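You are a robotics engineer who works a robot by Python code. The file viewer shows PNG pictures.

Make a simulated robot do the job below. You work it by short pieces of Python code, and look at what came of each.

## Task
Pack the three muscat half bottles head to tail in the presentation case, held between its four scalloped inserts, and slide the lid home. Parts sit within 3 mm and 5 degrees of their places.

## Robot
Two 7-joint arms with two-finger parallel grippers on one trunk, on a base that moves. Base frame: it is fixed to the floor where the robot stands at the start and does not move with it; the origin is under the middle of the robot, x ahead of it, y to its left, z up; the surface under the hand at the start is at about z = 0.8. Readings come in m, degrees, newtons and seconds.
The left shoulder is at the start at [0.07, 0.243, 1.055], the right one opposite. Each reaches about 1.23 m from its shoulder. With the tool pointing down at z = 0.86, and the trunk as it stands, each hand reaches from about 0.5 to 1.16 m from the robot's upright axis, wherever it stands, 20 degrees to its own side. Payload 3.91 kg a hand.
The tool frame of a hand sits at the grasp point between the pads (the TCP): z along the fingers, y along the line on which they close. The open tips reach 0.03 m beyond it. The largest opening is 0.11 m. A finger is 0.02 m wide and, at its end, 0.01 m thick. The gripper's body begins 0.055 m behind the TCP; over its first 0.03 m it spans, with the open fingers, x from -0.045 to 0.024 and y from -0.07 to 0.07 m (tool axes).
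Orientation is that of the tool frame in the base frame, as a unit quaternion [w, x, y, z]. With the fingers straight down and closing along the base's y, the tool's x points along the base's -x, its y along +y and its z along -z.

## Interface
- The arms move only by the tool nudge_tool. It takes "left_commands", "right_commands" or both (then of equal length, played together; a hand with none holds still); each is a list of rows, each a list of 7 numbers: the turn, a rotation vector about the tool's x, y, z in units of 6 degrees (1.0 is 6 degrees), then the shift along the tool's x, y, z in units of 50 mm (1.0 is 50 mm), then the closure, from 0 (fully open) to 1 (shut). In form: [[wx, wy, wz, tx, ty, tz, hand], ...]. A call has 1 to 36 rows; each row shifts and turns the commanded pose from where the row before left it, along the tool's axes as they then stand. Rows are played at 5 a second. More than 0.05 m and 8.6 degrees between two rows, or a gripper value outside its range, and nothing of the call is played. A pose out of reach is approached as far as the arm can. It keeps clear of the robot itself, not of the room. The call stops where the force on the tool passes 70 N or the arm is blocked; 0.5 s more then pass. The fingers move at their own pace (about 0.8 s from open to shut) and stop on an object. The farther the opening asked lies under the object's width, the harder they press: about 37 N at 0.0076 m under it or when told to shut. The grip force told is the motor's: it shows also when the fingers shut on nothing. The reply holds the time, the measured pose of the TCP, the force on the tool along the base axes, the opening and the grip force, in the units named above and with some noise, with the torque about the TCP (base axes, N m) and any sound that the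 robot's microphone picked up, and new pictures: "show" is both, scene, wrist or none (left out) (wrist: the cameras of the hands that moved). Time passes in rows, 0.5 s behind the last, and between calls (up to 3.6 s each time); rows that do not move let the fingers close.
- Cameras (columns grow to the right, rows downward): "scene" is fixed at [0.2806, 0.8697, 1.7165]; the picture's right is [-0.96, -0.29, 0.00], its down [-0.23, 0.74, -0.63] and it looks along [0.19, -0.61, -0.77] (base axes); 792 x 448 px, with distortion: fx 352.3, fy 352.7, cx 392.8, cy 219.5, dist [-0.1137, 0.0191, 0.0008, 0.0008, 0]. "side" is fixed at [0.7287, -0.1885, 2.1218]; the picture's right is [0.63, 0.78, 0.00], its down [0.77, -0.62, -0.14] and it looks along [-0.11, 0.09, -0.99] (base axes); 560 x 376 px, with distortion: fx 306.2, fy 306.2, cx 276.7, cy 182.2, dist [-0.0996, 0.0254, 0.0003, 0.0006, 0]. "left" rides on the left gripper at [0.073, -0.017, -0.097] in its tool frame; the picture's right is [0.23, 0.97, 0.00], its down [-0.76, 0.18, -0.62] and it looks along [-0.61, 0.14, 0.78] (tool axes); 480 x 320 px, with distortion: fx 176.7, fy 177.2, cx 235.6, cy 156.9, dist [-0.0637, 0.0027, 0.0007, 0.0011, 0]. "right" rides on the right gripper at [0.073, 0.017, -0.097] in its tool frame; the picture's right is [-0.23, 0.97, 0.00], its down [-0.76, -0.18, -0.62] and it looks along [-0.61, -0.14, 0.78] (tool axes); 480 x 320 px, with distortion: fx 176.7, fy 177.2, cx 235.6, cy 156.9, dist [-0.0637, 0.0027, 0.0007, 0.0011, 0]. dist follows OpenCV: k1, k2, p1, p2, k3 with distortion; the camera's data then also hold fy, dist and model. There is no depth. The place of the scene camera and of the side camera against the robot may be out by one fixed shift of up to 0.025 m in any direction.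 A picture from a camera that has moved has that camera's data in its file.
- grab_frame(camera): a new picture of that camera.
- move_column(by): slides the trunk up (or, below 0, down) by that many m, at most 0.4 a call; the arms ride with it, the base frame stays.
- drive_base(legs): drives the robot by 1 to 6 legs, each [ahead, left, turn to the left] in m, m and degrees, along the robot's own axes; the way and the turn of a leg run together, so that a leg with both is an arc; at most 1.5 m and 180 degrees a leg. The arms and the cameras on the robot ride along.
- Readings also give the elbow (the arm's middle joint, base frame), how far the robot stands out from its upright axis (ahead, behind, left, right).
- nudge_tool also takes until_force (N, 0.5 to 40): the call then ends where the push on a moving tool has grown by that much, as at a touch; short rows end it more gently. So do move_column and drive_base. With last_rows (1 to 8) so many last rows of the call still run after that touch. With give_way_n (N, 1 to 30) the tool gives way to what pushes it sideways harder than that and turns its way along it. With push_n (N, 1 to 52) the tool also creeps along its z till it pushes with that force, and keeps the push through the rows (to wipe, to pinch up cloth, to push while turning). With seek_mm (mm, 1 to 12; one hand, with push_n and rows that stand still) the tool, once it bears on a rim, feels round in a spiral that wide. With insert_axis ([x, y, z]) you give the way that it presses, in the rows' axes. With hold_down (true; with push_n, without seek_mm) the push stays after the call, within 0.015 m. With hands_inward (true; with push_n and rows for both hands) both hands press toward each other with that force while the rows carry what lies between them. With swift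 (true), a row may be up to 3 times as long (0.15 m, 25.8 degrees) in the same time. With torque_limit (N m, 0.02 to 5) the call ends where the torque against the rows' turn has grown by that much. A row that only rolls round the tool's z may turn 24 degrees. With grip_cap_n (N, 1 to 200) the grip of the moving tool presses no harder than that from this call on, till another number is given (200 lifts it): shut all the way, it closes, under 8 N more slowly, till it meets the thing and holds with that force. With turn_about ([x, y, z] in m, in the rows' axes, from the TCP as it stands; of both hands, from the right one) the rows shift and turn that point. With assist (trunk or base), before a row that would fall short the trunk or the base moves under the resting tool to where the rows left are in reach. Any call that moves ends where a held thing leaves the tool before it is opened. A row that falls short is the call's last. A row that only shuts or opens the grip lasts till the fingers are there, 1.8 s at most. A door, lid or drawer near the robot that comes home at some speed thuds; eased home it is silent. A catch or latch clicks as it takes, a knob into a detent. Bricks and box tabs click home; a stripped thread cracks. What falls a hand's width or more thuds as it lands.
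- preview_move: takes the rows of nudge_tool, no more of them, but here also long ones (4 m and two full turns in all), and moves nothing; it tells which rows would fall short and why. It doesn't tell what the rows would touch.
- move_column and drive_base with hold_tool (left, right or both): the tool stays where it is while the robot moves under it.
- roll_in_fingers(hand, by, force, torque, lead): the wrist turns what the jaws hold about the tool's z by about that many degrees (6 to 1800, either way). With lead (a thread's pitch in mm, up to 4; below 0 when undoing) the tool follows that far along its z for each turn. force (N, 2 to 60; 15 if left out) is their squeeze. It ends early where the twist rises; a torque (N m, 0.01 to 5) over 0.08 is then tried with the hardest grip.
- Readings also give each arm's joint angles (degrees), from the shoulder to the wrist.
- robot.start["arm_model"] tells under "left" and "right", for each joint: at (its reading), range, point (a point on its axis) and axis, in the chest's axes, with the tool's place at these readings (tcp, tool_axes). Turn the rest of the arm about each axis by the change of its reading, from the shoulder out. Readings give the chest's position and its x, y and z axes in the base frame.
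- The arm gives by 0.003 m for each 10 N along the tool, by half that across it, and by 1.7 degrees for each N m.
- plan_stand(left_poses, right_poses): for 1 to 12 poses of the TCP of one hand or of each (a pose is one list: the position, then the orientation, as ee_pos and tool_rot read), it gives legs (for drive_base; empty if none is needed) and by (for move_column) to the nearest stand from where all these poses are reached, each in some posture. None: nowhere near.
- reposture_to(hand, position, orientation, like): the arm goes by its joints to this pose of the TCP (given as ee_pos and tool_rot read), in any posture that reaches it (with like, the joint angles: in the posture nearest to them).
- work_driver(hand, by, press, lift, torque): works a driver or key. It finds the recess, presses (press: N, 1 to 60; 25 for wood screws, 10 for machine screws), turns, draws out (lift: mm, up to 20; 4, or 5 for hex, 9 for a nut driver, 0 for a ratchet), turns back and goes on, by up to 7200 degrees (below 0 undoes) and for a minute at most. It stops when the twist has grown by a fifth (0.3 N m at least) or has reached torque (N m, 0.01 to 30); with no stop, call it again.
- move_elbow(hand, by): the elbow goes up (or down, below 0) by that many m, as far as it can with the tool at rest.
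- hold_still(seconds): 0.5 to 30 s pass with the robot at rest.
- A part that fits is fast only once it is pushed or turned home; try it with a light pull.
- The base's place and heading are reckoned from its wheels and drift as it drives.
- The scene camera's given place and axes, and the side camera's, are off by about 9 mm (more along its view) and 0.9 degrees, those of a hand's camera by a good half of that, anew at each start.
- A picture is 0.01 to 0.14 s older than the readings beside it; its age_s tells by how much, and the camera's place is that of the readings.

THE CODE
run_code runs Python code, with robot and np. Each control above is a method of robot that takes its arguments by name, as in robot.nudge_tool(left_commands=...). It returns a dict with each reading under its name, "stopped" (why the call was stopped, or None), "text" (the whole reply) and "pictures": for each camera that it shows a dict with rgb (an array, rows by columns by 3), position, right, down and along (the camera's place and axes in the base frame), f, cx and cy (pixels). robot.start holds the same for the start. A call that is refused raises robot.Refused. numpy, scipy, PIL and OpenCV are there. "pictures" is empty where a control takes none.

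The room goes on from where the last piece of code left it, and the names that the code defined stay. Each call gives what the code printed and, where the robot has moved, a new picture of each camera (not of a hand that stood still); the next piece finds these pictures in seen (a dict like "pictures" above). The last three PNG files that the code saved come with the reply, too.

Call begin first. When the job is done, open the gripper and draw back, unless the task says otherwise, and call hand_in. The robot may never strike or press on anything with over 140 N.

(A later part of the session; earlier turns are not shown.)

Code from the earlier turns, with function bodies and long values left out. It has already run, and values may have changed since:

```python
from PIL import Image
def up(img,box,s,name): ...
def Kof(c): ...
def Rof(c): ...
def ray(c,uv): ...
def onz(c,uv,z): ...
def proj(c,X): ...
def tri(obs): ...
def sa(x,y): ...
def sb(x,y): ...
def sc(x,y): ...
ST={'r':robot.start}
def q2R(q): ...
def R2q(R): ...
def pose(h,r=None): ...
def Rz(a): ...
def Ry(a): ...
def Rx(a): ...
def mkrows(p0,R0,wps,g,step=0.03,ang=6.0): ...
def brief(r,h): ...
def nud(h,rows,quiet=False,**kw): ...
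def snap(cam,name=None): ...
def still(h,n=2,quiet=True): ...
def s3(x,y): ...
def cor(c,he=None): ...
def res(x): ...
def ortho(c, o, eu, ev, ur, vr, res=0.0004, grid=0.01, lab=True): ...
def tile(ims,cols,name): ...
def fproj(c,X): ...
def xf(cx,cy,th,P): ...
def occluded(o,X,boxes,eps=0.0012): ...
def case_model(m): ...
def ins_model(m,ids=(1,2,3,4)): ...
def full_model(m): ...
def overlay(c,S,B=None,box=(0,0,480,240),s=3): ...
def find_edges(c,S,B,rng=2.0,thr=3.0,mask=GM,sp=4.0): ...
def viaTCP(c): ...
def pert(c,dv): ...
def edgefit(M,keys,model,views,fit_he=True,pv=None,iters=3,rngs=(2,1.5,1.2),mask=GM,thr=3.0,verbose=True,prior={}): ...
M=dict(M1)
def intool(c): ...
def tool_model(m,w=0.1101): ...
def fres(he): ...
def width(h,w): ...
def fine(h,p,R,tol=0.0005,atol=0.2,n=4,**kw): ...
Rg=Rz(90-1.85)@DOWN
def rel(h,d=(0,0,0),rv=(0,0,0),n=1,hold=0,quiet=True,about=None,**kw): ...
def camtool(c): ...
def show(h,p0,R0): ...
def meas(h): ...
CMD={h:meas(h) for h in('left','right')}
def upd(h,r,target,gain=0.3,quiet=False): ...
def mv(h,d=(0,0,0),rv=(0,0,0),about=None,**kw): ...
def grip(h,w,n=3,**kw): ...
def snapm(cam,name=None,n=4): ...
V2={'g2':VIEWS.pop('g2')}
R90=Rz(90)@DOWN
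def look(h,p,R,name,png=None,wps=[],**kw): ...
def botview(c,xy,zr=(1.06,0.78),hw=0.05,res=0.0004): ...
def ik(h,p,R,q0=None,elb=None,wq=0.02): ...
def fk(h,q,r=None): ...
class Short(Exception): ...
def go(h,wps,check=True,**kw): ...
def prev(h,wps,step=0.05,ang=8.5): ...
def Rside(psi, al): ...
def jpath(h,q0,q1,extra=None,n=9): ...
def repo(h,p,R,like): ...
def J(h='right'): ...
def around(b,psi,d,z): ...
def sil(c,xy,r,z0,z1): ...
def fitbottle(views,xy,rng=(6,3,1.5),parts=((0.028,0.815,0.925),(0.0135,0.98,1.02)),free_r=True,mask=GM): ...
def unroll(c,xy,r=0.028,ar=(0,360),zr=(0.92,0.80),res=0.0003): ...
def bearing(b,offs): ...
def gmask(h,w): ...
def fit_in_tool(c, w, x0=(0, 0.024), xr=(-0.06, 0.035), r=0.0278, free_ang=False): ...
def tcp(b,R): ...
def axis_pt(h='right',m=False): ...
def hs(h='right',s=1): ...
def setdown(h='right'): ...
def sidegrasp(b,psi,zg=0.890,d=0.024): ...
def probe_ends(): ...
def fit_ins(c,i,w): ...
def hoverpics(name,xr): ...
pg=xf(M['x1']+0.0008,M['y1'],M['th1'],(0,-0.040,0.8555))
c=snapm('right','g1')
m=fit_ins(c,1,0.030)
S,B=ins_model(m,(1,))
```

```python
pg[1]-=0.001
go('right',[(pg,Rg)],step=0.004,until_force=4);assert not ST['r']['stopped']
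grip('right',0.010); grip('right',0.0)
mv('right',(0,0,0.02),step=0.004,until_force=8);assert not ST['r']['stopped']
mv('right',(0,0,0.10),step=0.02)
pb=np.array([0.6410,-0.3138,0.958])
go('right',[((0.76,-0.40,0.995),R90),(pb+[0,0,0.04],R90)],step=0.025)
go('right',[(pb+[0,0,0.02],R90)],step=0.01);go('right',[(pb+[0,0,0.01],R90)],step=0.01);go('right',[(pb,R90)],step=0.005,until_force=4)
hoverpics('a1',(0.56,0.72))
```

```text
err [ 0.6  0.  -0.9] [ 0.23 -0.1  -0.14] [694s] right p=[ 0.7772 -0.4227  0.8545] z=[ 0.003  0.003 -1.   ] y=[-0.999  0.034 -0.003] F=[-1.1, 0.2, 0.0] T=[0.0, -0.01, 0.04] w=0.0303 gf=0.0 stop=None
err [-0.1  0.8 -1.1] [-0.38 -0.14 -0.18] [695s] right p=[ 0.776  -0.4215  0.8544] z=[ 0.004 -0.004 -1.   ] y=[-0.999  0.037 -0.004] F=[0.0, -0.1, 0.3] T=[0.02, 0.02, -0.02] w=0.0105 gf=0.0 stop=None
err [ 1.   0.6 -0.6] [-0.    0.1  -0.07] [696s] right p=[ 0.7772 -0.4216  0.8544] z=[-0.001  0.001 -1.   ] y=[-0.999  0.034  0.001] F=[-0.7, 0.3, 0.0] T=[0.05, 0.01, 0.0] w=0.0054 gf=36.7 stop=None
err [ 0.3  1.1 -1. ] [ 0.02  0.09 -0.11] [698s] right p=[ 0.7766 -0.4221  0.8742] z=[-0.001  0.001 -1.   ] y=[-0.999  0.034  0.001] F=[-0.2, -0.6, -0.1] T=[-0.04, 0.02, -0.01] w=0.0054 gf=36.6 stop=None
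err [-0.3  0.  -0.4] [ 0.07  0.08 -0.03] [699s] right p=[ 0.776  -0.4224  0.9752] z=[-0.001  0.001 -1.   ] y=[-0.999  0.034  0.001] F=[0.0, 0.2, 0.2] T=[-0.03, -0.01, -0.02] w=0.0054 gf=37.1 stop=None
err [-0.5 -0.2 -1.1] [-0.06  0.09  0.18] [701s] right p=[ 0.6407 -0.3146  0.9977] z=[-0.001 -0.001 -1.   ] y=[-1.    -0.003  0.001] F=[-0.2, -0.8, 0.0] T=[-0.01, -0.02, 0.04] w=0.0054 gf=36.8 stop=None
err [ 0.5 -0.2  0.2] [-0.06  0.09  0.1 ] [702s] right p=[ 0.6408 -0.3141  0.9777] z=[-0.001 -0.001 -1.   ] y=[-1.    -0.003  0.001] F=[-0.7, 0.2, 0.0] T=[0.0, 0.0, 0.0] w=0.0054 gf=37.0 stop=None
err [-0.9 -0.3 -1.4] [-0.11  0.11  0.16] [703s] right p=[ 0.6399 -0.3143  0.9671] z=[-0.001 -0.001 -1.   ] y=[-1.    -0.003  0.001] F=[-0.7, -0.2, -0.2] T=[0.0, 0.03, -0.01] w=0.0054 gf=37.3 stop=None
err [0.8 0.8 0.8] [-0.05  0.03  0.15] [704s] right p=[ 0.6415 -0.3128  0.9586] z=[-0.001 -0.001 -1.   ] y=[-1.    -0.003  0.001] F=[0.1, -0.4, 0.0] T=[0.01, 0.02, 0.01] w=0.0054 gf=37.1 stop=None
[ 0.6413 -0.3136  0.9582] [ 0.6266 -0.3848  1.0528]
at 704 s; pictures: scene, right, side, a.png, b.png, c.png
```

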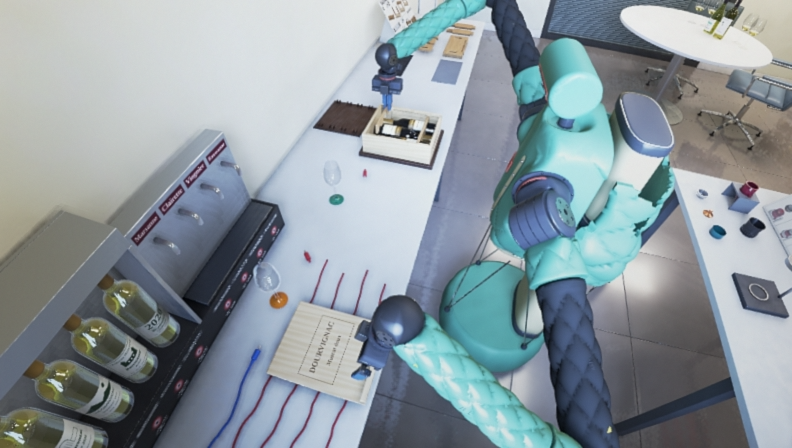

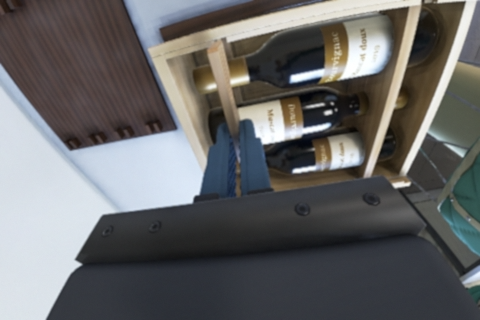

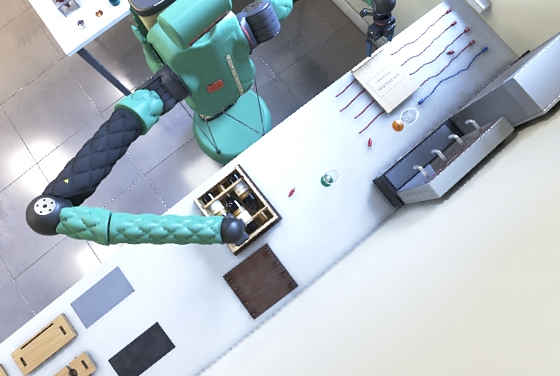

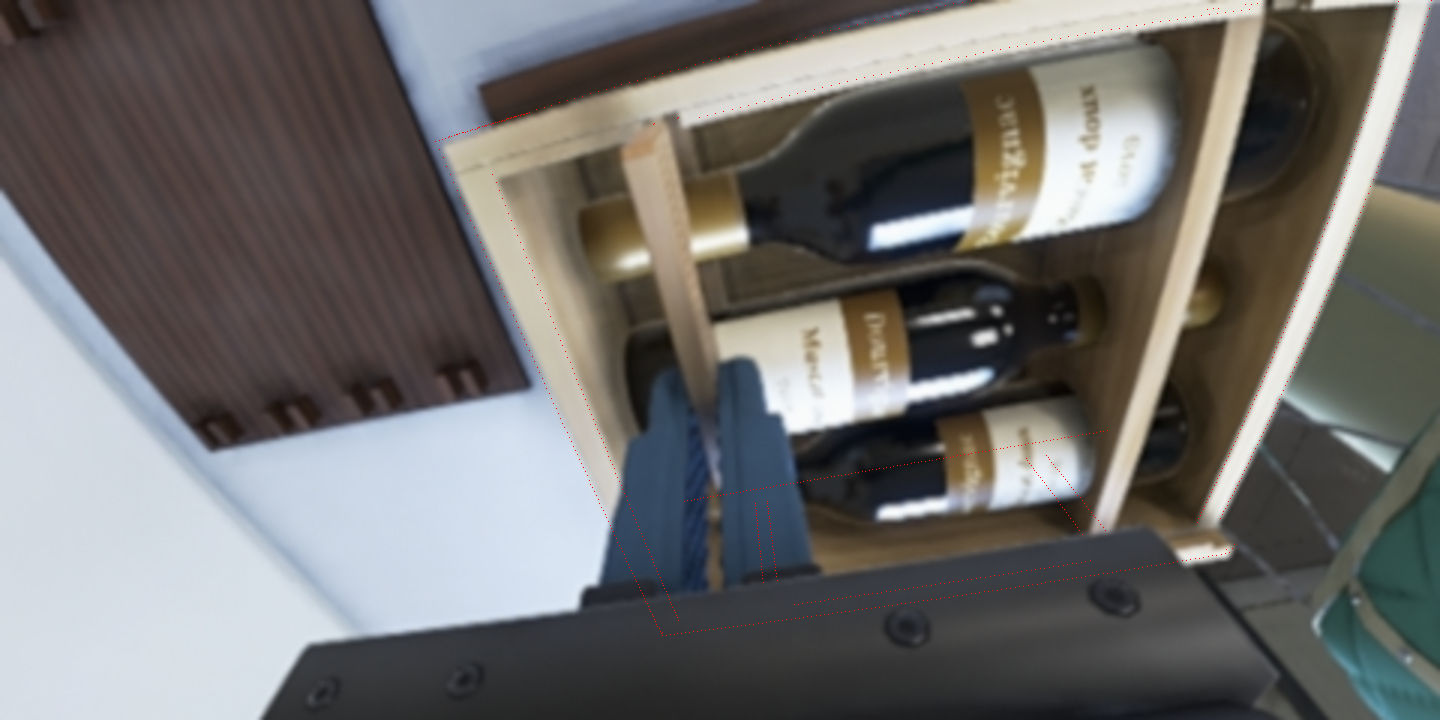

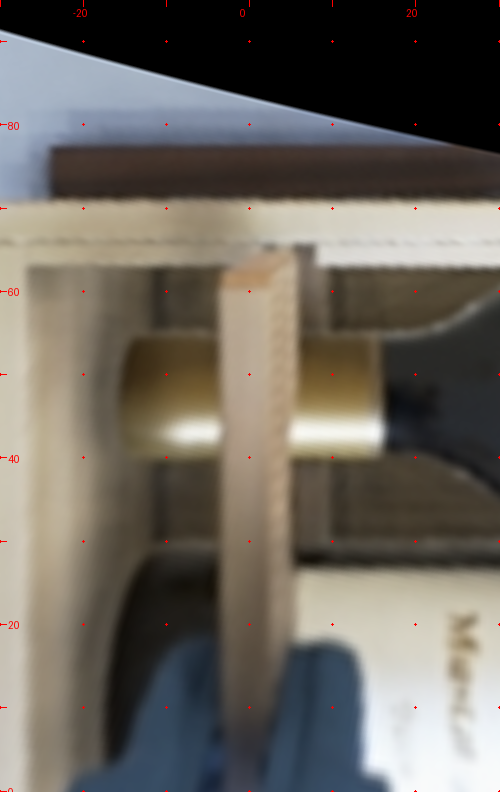

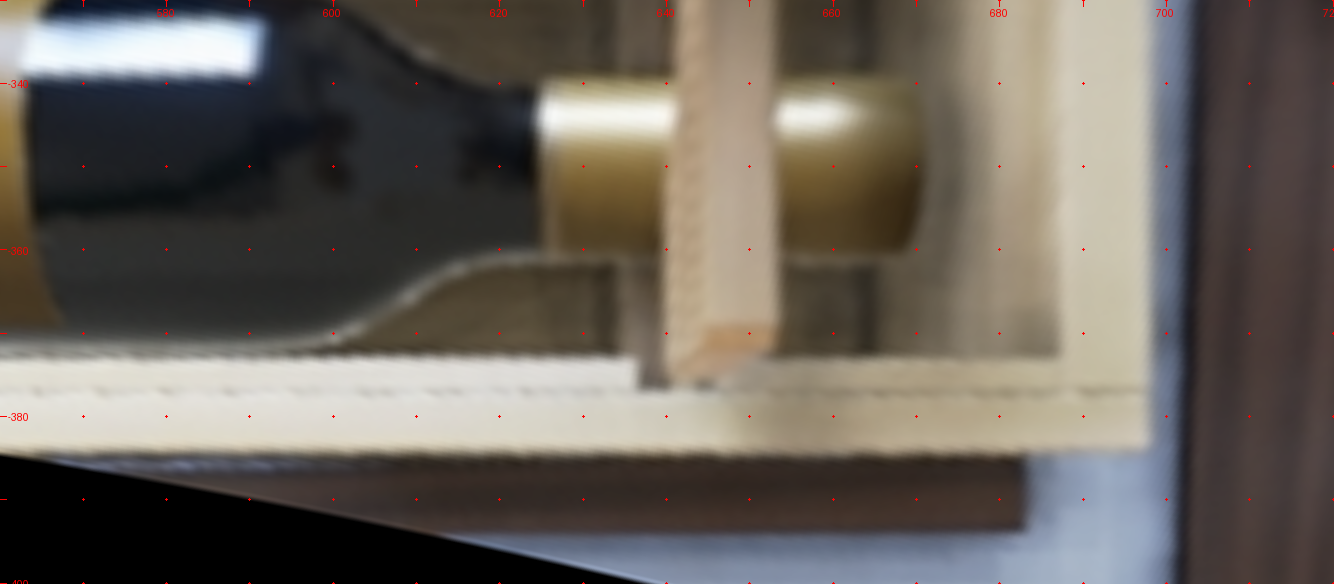

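```python
mv('right',(-0.0008,0.0002,-0.003),rv=(0,0,-0.2),step=0.002,gain=0.0)
mv('right',(0,0,-0.014),step=0.001,until_force=3.5,gain=0.0)
F,T=hs()
if not ST['r']['stopped'] and np.abs(F).max()<3: mv('right',(0,0,-0.016),step=0.001,until_force=3.5,gain=0.0)
hs()
c=snapm('right',None,4);up(c['rgb'],(120,0,360,160),5,'a.png');print(CMD['right'][0])
```

```text
err [0.5 0.4 0. ] [-0.05  0.05  0.35] [704s] right p=[ 0.641  -0.3136  0.9549] z=[-0.001 -0.001 -1.   ] y=[-1.    -0.003  0.001] F=[0.2, 0.3, 1.4] T=[-0.01, 0.01, -0.01] w=0.0054 gf=37.1 stop=None
err [ 0.7 -0.5  0.3] [ 0.34 -0.04 -0.06] [708s] right p=[ 0.6404 -0.3137  0.9416] z=[ 0.001  0.004 -1.   ] y=[-1.     0.004 -0.001] F=[-0.5, -1.9, 2.5] T=[0.38, 0.01, 0.07] w=0.0054 gf=36.5 stop=None
[709s] right p=[ 0.6404 -0.3136  0.9416] z=[ 0.001  0.004 -1.   ] y=[-1.     0.004 -0.001] F=[0.0, -0.9, 2.5] T=[0.37, 0.01, 0.07] w=0.0054 gf=36.8 stop=None
err [ 0.3 -0.1  0.3] [ 0.3  -0.03 -0.1 ] [712s] right p=[ 0.6405 -0.3128  0.9256] z=[ 0.001  0.004 -1.   ] y=[-1.     0.004 -0.001] F=[-0.1, -1.5, 2.1] T=[0.34, 0.02, 0.06] w=0.0054 gf=37.2 stop=None
[713s] right p=[ 0.6405 -0.3127  0.9256] z=[ 0.001  0.004 -1.   ] y=[-1.     0.006 -0.001] F=[0.2, -1.4, 2.9] T=[0.36, 0.02, 0.03] w=0.0054 gf=36.8 stop=None
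[ 0.6405 -0.3134  0.9252]
at 713 s; pictures: scene, right, side, a.png
```

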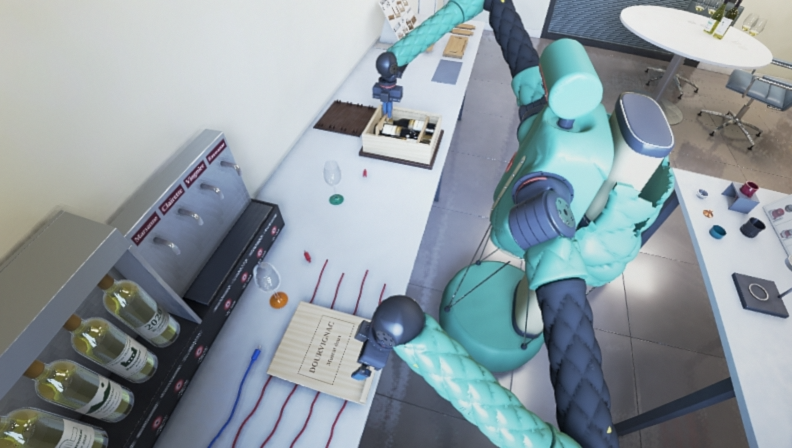

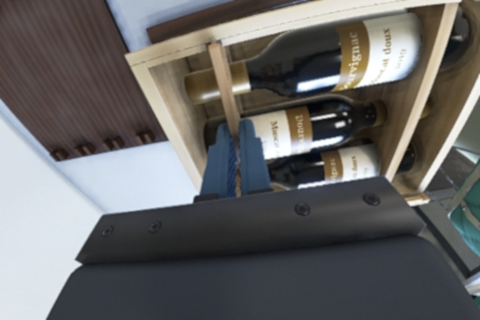

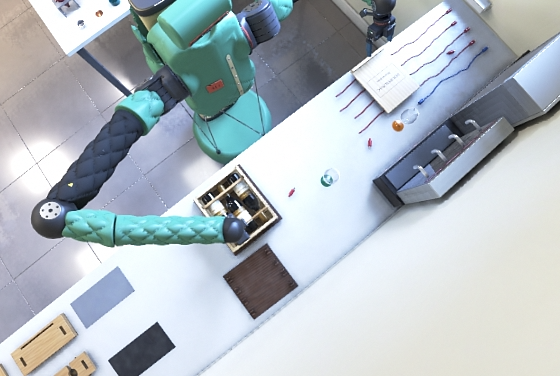

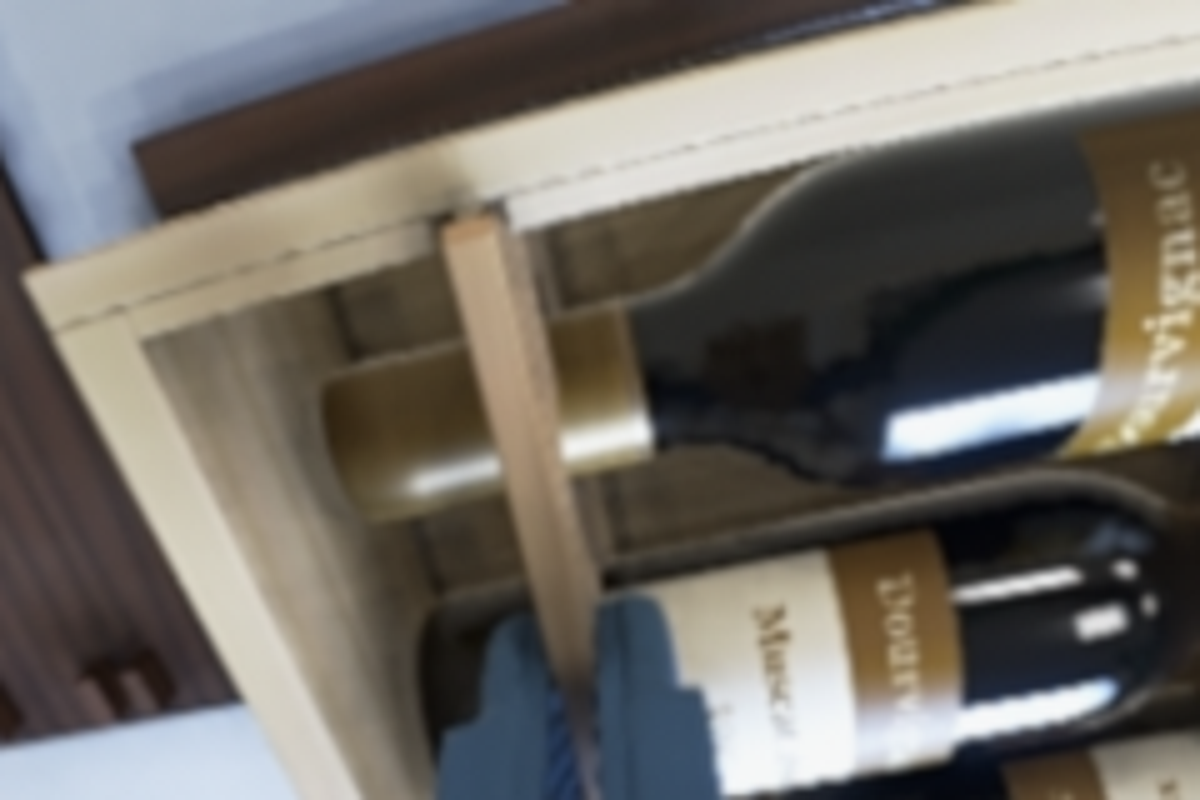

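```python
import inspect
print(CMD['right'][0], meas('right')[0])
print(hs('right',0.5))
print(M)
```

```text
[ 0.6405 -0.3134  0.9252] [ 0.6408 -0.3134  0.9255]
[714s] right p=[ 0.6405 -0.3127  0.9256] z=[ 0.001  0.004 -1.   ] y=[-1.     0.006 -0.001] F=[-0.3, -1.3, 2.0] T=[0.36, 0.02, 0.01] w=0.0054 gf=36.5 stop=None
(array([-0.3, -1.3,  2. ]), array([0.36, 0.02, 0.01]))
{'cx': 0.5641, 'cy': -0.2752, 'th': 0.0, 'L': 0.2697, 'W': 0.22, 'H': 0.8975, 'ts': 0.011, 'tf': 0.0112, 'tn': 0.0112, 'zf': 0.811, 'Hn': 0.8855, 'a': np.float64(-0.07761510548651529), 'b': np.float64(0.07720573490710618), 'wa': 0.011, 'wb': 0.007, 'tA': np.float64(0.011037389722042339), 'tB': np.float64(0.006697170566657463), 'il': np.float64(0.20499275457927524), 'hU': np.float64(0.8432599128592073), 'hL': np.float64(0.8430821640403774), 'x1': np.float64(0.7768659850040285), 'y1': np.float64(-0.3816939993893761), 'th1': np.float64(-0.0322885911618951), 'x2': np.float64(0.8307384903313912), 'y2': np.float64(-0.3830843481740114), 'th2': np.float64(-0.0322885911618951), 'x3': np.float64(0.8839501053002942), 'y3': np.float64(-0.3842186001901523), 'th3': np.float64(-0.0322885911618951), 'x4': np.float64(0.9378316171781627), 'y4': np.float64(-0.38573918936081425), 'th4': np.float64(-0.0322885911618951)}
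at 714 s; pictures: scene, side
```

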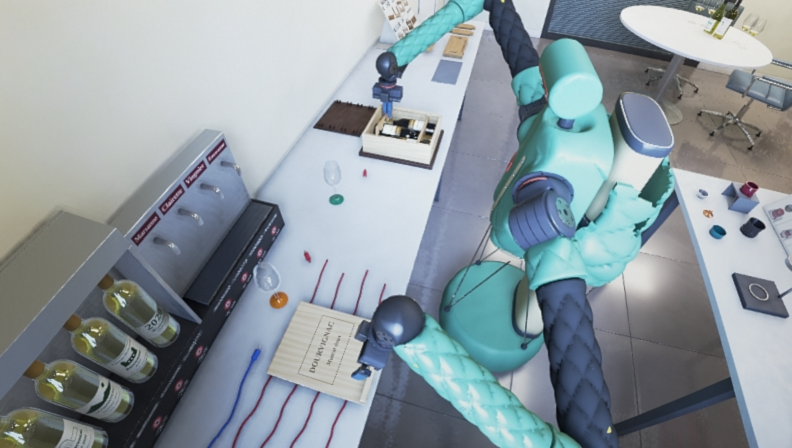

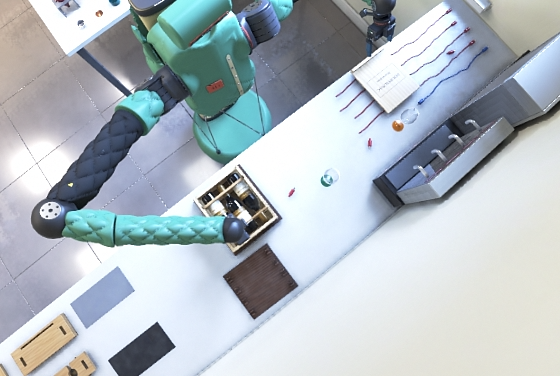

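```python
c=snapm('right','p1'); up(c['rgb'],(0,0,480,320),3,'a.png')
s=snapm('scene','ps',n=6); up(s['rgb'],(345,80,455,180),9,'b.png')
d=snapm('side','pd',n=6); up(d['rgb'],(185,155,295,265),8,'c.png')
```

```text
at 714 s; pictures: a.png, b.png, c.png
```

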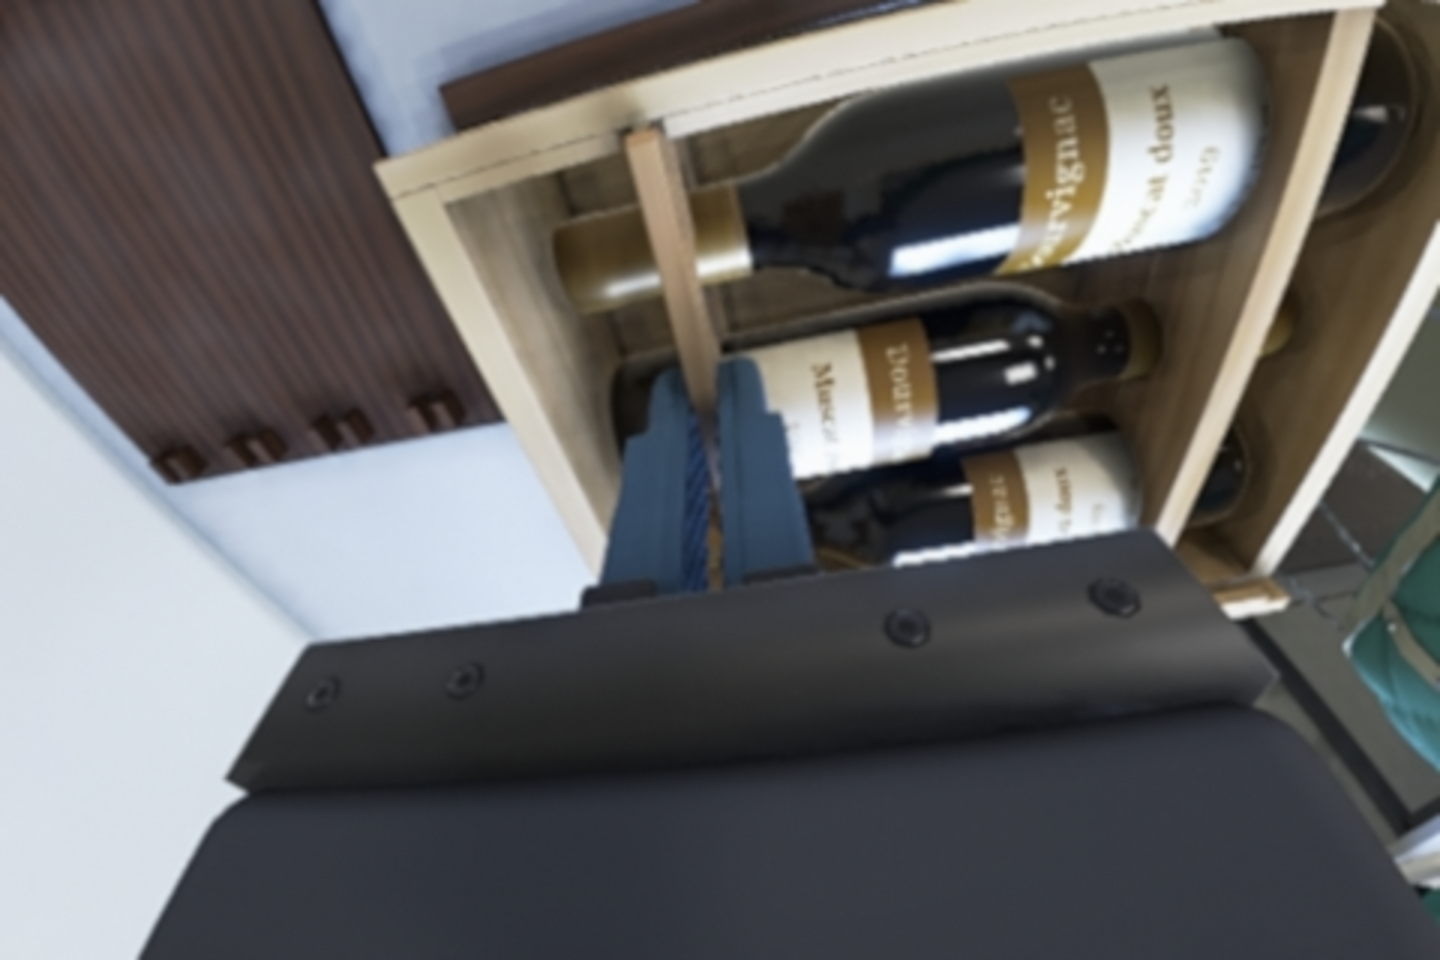

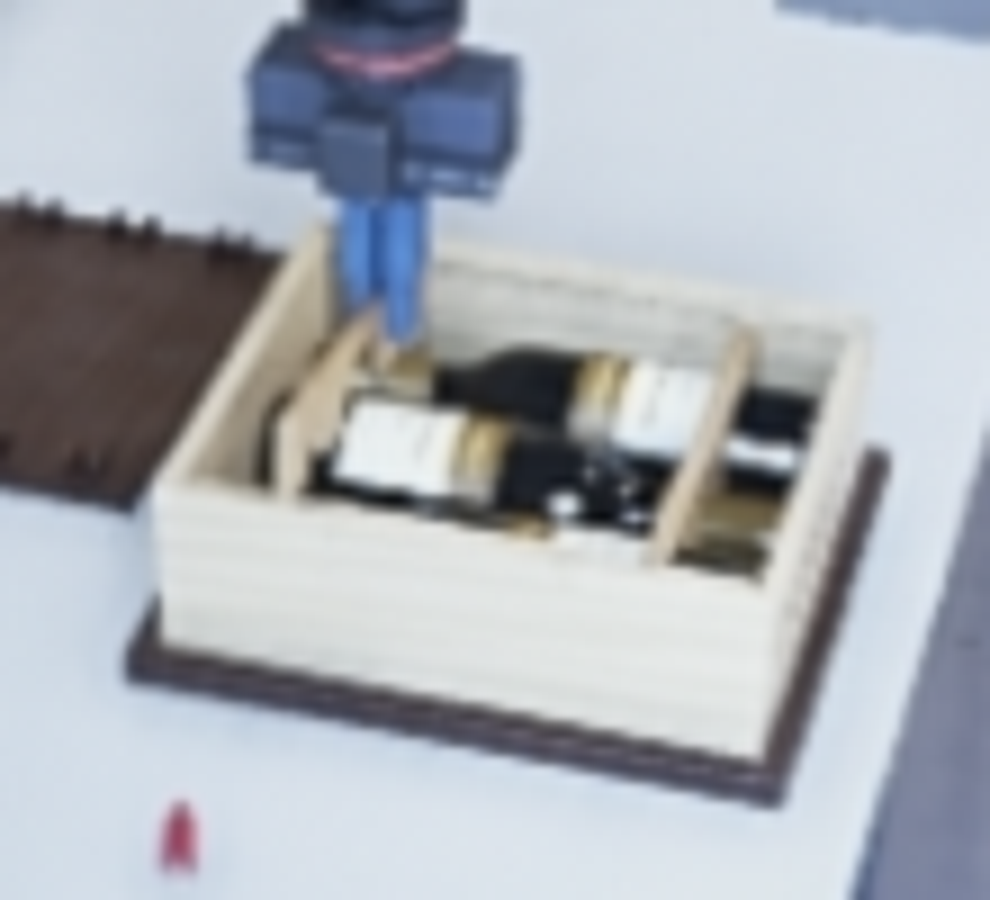

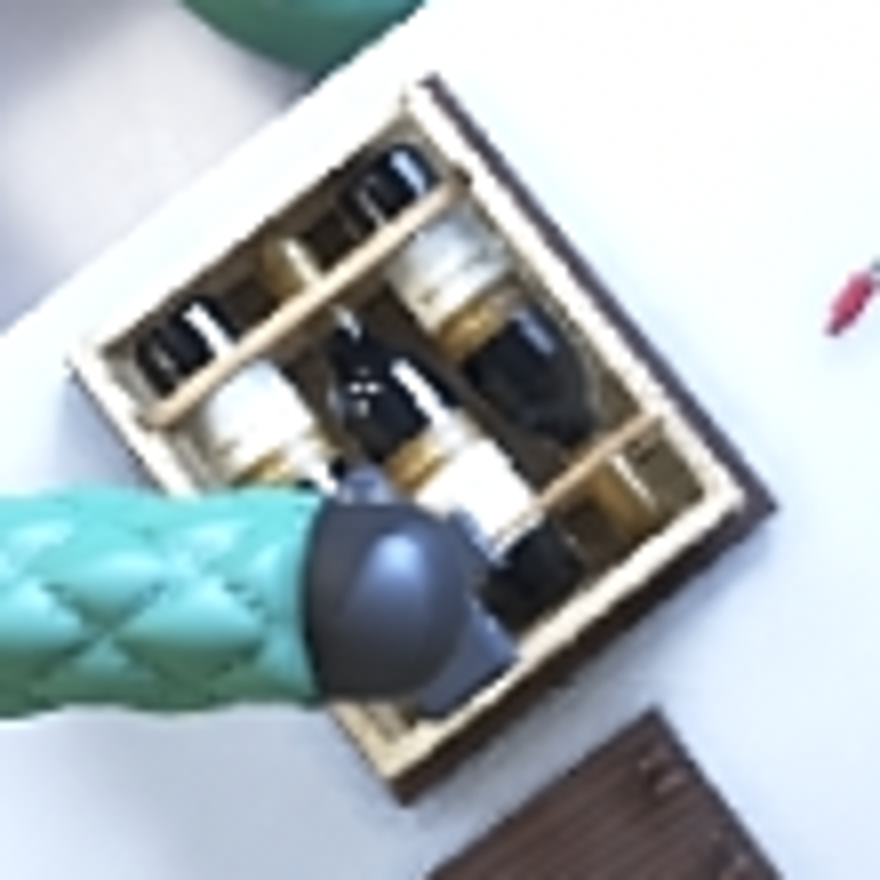

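```python
print([k for k in V2][-14:])
go('right',[((0.6405,-0.3134,0.945),None)],step=0.004)
print(hs('right',0.5))
go('right',[((0.6405,-0.3134,0.975),None)],step=0.008)
print(hs('right',0.5))
go('right',[((0.6935,-0.3140,0.975),R90)],step=0.015,hold=2)
print(hs('right',0.5))
c=snapm('right','p2'); up(c['rgb'],(0,0,480,240),3,'a.png')
s=snapm('scene','ps',n=6); up(s['rgb'],(345,70,455,170),9,'b.png')
```

```text
['f4', 'f5', 'r1', 'r2', 'k7', 'k8', 'g3', 'a3', 'a3b', 'k9', 'g1', 'a1', 'ps', 'pd']
err [ 0.2 -0.4  0.1] [-0.29 -0.02 -0.17] [715s] right p=[ 0.6403 -0.3137  0.9456] z=[-0.    -0.006 -1.   ] y=[-1.     0.006 -0.   ] F=[0.0, -0.4, 0.0] T=[0.01, 0.0, 0.01] w=0.0054 gf=37.1 stop=None
[716s] right p=[ 0.6402 -0.3136  0.9455] z=[-0.    -0.006 -1.   ] y=[-1.     0.006 -0.   ] F=[0.5, -0.4, 0.7] T=[-0.03, 0.01, -0.02] w=0.0054 gf=37.0 stop=None
(array([ 0.5, -0.4,  0.7]), array([-0.03,  0.01, -0.02]))
err [-0.3  0.2  0.2] [-0.24 -0.03 -0.14] [717s] right p=[ 0.6402 -0.3131  0.9757] z=[-0.    -0.006 -1.   ] y=[-1.     0.006 -0.   ] F=[-0.4, -0.3, -0.2] T=[0.0, -0.01, -0.01] w=0.0054 gf=37.2 stop=None
[718s] right p=[ 0.6402 -0.313   0.9758] z=[-0.001 -0.007 -1.   ] y=[-1.     0.006  0.001] F=[0.5, 0.2, -0.4] T=[0.0, 0.0, 0.01] w=0.0054 gf=36.9 stop=None
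(array([ 0.5,  0.2, -0.4]), array([0.  , 0.  , 0.01]))
err [0.1 0.3 0.9] [ 0.24 -0.19  0.24] [719s] right p=[ 0.6926 -0.3138  0.9757] z=[ 0.003  0.003 -1.   ] y=[-1.    -0.004 -0.003] F=[0.1, -0.8, -0.3] T=[0.01, -0.02, 0.03] w=0.0054 gf=36.8 stop=None
[719s] right p=[ 0.6929 -0.3136  0.9754] z=[ 0.003  0.003 -1.   ] y=[-1.    -0.004 -0.003] F=[-0.3, -0.6, -1.1] T=[-0.03, 0.02, 0.0] w=0.0054 gf=37.1 stop=None
(array([-0.3, -0.6, -1.1]), array([-0.03,  0.02,  0.  ]))
at 719 s; pictures: scene, right, side, a.png, b.png
```

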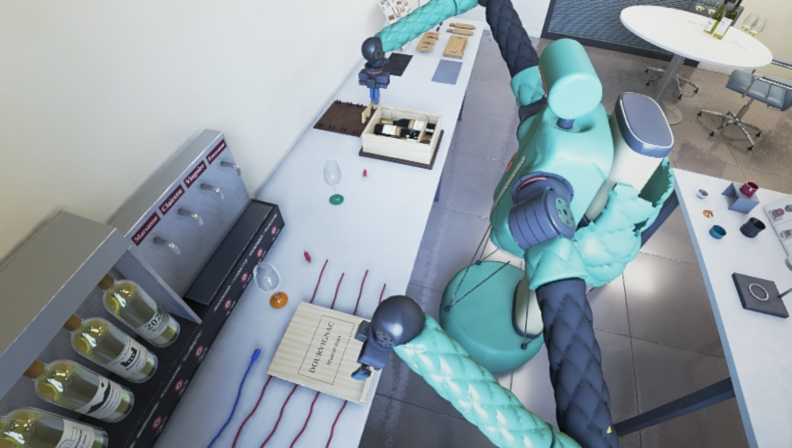

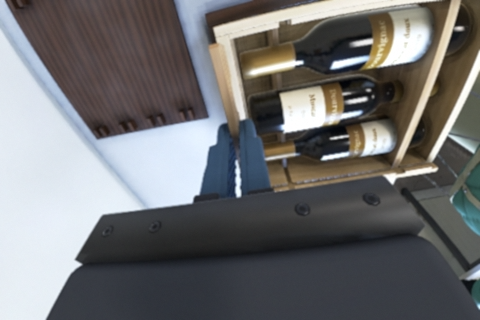

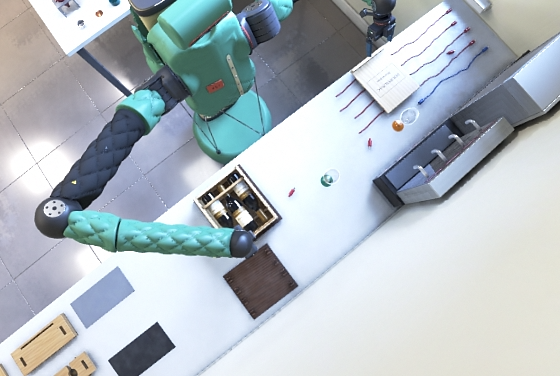

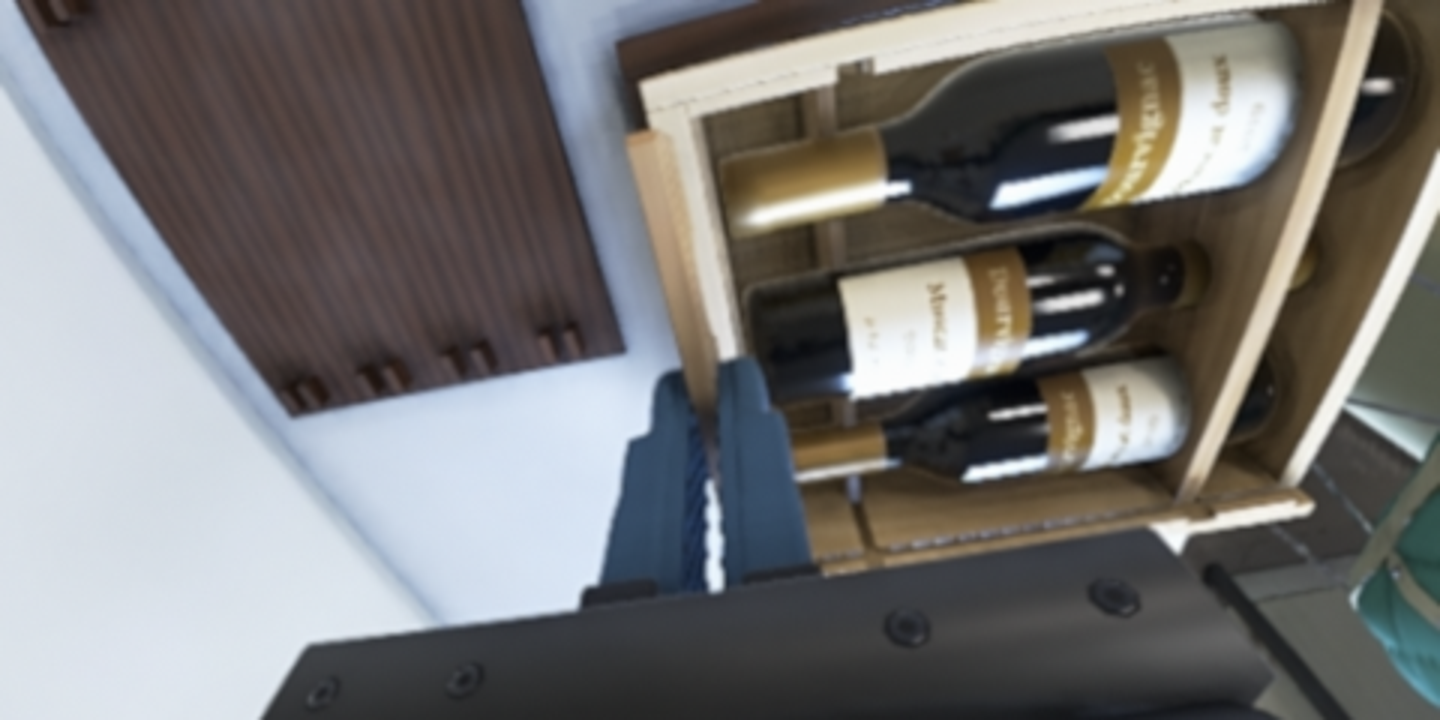

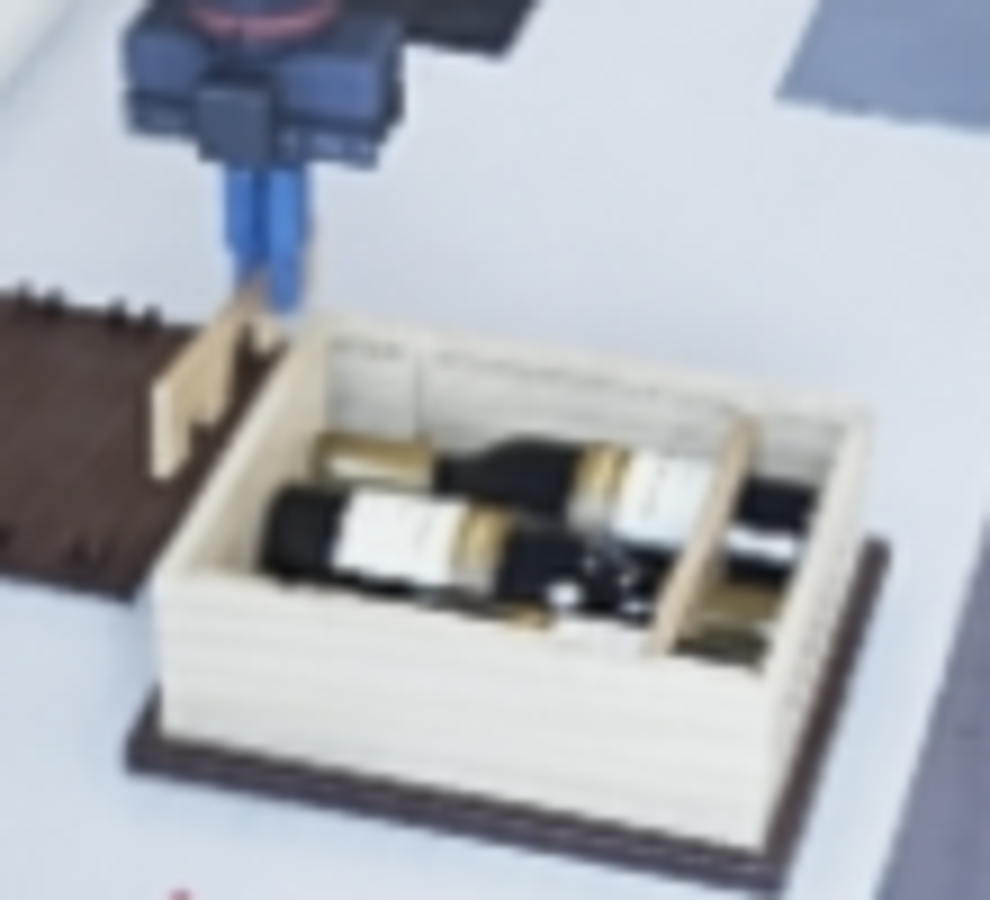

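```python
go('right',[((0.6935,-0.3140,0.962),R90)],step=0.005,until_force=3)
for z in (0.958,0.955,0.952,0.949,0.947,0.9455):
    r=go('right',[((0.6935,-0.3140,z),R90)],step=0.002,hold=3,gain=0)
    F=np.array(r['right']['force']) if 'right' in r and isinstance(r['right'],dict) and 'force' in r['right'] else None
    F,T=hs('right',0.5)
    if F[2]>11: break
c=snapm('right','p3'); up(c['rgb'],(0,0,480,240),3,'a.png')
s=snapm('scene','ps',n=6); up(s['rgb'],(345,70,455,170),9,'b.png')
```

```text
err [-0.3  0.5 -1. ] [ 0.2  -0.16  0.25] [720s] right p=[ 0.6925 -0.3144  0.9603] z=[ 0.003  0.003 -1.   ] y=[-1.    -0.004 -0.003] F=[-0.1, 0.0, 0.0] T=[-0.03, 0.01, -0.03] w=0.0054 gf=37.1 stop=None
err [ 0.5 -1.2 -0.6] [ 0.18 -0.19  0.26] [722s] right p=[ 0.6939 -0.3147  0.9569] z=[ 0.003  0.003 -1.   ] y=[-1.    -0.004 -0.003] F=[-0.6, 0.0, -0.3] T=[0.0, -0.03, -0.04] w=0.0054 gf=36.5 stop=None
[722s] right p=[ 0.6939 -0.3147  0.9569] z=[ 0.003  0.003 -1.   ] y=[-1.    -0.004 -0.003] F=[-0.5, 0.6, 0.2] T=[0.0, -0.03, 0.02] w=0.0054 gf=37.4 stop=None
err [0.6 0.3 1.5] [-0.31 -0.11  0.04] [723s] right p=[ 0.6935 -0.3134  0.9572] z=[ 0.003 -0.006 -1.   ] y=[-1.    -0.    -0.003] F=[-1.3, 1.2, 4.1] T=[-0.2, 0.06, -0.06] w=0.0054 gf=36.7 stop=None
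[724s] right p=[ 0.6936 -0.3135  0.9572] z=[ 0.001 -0.007 -1.   ] y=[-1.    -0.003 -0.001] F=[-1.2, 1.2, 4.4] T=[-0.19, 0.01, -0.05] w=0.0054 gf=36.5 stop=None
err [-0.3 -0.3  3.9] [-0.64 -0.05  0.18] [725s] right p=[ 0.6928 -0.3145  0.9561] z=[ 0.    -0.011 -1.   ] y=[-1.    -0.003  0.   ] F=[0.8, 2.7, 7.6] T=[-0.31, 0.0, 0.01] w=0.0054 gf=36.8 stop=None
[725s] right p=[ 0.6928 -0.3147  0.956 ] z=[ 0.    -0.011 -1.   ] y=[-1.    -0.003  0.   ] F=[0.2, 1.6, 6.9] T=[-0.31, -0.01, 0.01] w=0.0054 gf=36.7 stop=None
err [0.2 1.1 4.3] [-0.57 -0.11  0.1 ] [726s] right p=[ 0.6934 -0.3124  0.9538] z=[ 0.003 -0.011 -1.   ] y=[-1.    -0.001 -0.003] F=[1.5, 3.1, 7.3] T=[-0.3, -0.01, 0.05] w=0.0054 gf=36.8 stop=None
[727s] right p=[ 0.6934 -0.3126  0.9537] z=[ 0.003 -0.011 -1.   ] y=[-1.    -0.001 -0.003] F=[0.2, 3.0, 7.3] T=[-0.34, -0.04, 0.01] w=0.0054 gf=37.2 stop=None
err [0.3 0.7 4.1] [-0.71  0.02  0.09] [728s] right p=[ 0.6936 -0.3131  0.9522] z=[ 0.    -0.014 -1.   ] y=[-1.    -0.001  0.   ] F=[0.5, 2.4, 6.4] T=[-0.32, -0.05, 0.04] w=0.0054 gf=36.8 stop=None
[728s] right p=[ 0.6934 -0.3133  0.9521] z=[ 0.    -0.014 -1.   ] y=[-1.    -0.001  0.   ] F=[0.6, 1.1, 6.6] T=[-0.36, -0.01, 0.01] w=0.0054 gf=37.4 stop=None
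err [0.8 0.4 3.9] [-0.75  0.08  0.04] [729s] right p=[ 0.6938 -0.3143  0.9497] z=[-0.001 -0.013 -1.   ] y=[-1.     0.     0.001] F=[-0.8, 1.8, 6.7] T=[-0.33, 0.03, -0.01] w=0.0054 gf=36.8 stop=None
[730s] right p=[ 0.6938 -0.3144  0.9496] z=[-0.001 -0.013 -1.   ] y=[-1.    -0.001  0.001] F=[0.6, 0.8, 6.0] T=[-0.34, 0.03, -0.04] w=0.0054 gf=37.2 stop=None
at 730 s; pictures: scene, right, side, a.png, b.png
```

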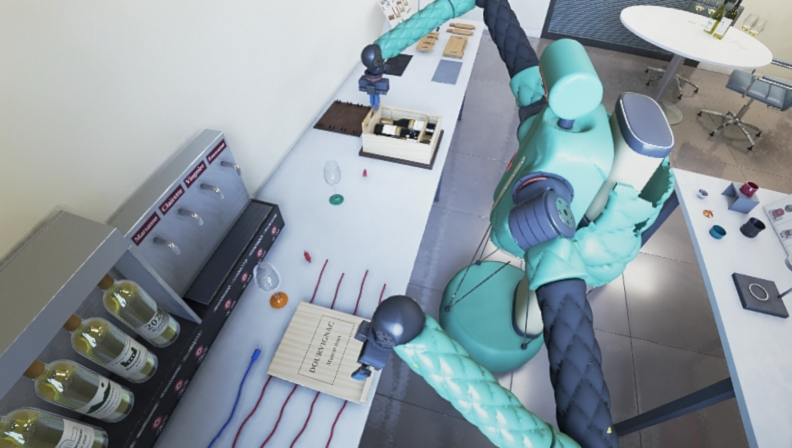

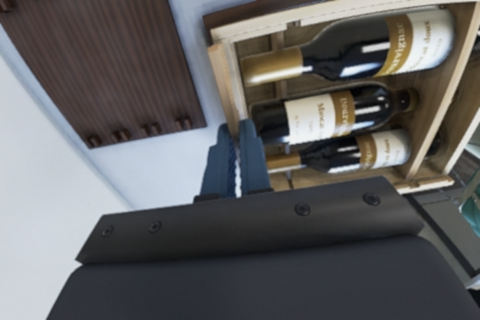

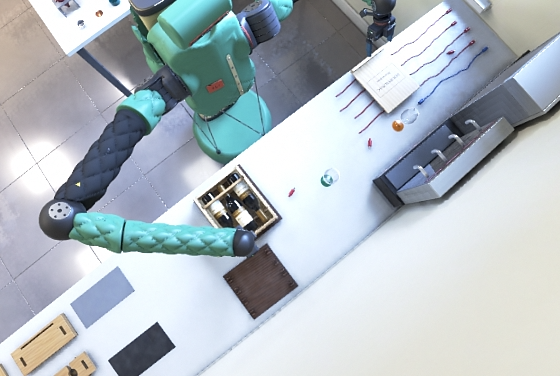

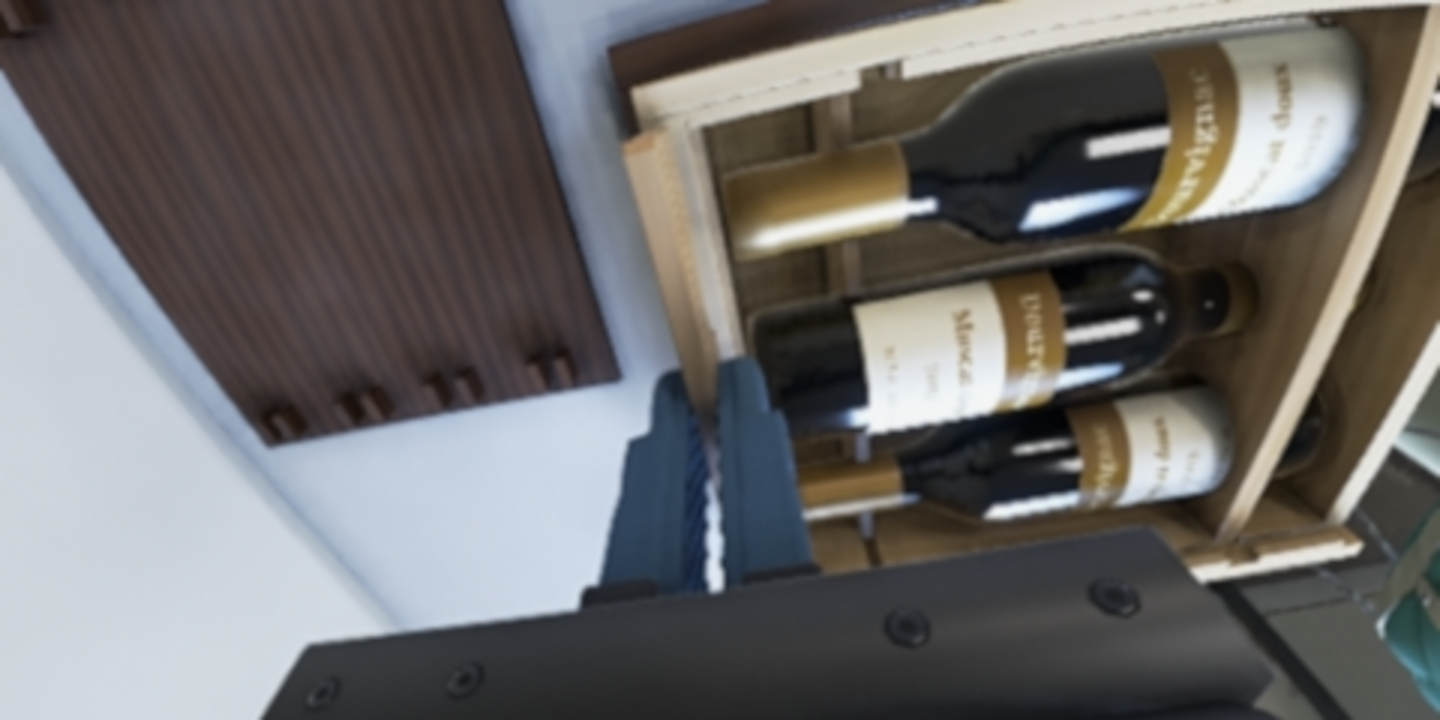

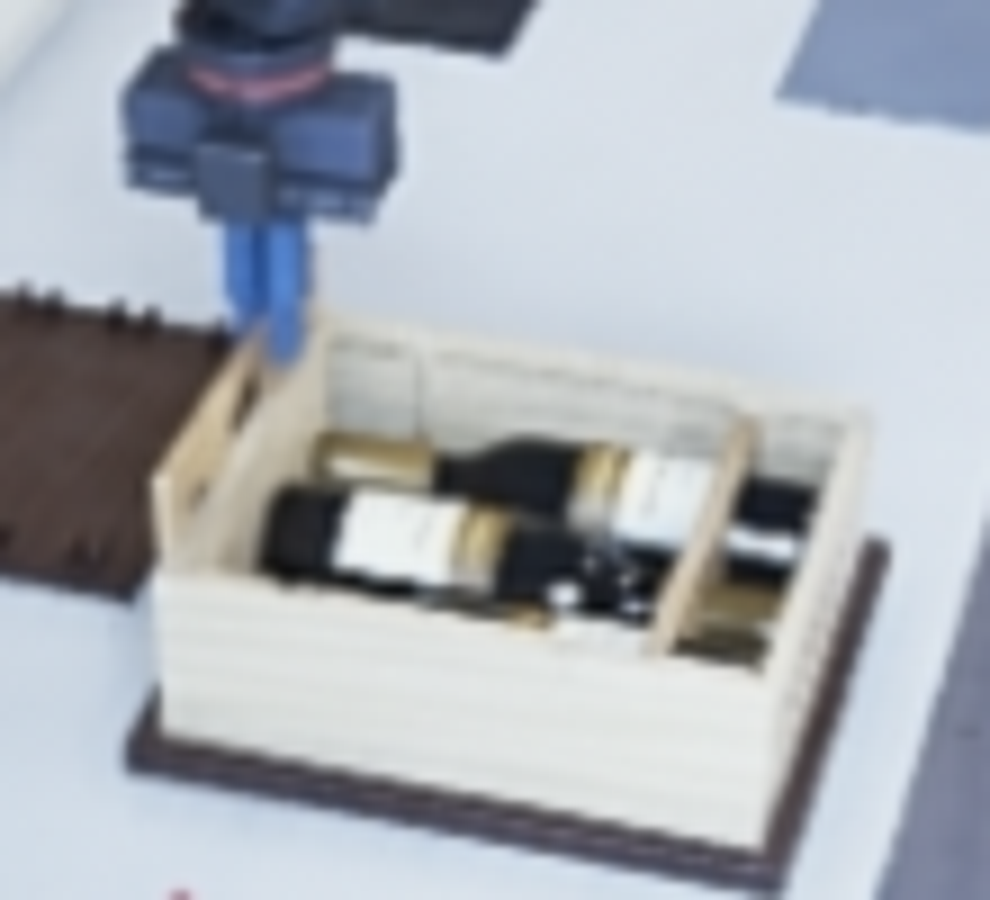

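```python
for z in (0.944,0.9425,0.941,0.9395):
    r=go('right',[((0.6935,-0.3140,z),R90)],step=0.002,hold=2,gain=0,quiet=True)
    F,T=hs('right',0.5)
    if F[2]>9 or T[0]>-0.15: break
c=snapm('right','p3'); 
ims=[Image.fromarray(V2[k]['rgb']).crop((190,20,270,140)).resize((480,720),Image.BICUBIC) for k in ('g1','a1','p3')]
tile(ims,3,'a.png')
s=snapm('scene','ps',n=6); up(s['rgb'],(345,70,455,170),9,'b.png')
```

```text
[731s] right p=[ 0.6926 -0.3132  0.9479] z=[ 0.001 -0.013 -1.   ] y=[-1.    -0.006 -0.001] F=[0.7, 2.3, 6.8] T=[-0.3, -0.02, 0.06] w=0.0054 gf=36.6 stop=None
[732s] right p=[ 0.694  -0.3134  0.9466] z=[-0.001 -0.013 -1.   ] y=[-1.    -0.003  0.001] F=[-0.3, 2.8, 8.5] T=[-0.29, 0.03, -0.02] w=0.0054 gf=36.8 stop=None
[733s] right p=[ 0.6938 -0.3135  0.9465] z=[ 0.001 -0.013 -1.   ] y=[-1.    -0.003 -0.001] F=[0.1, 1.8, 9.8] T=[-0.27, -0.03, 0.02] w=0.0054 gf=36.8 stop=None
at 733 s; pictures: scene, side, a.png, b.png
```

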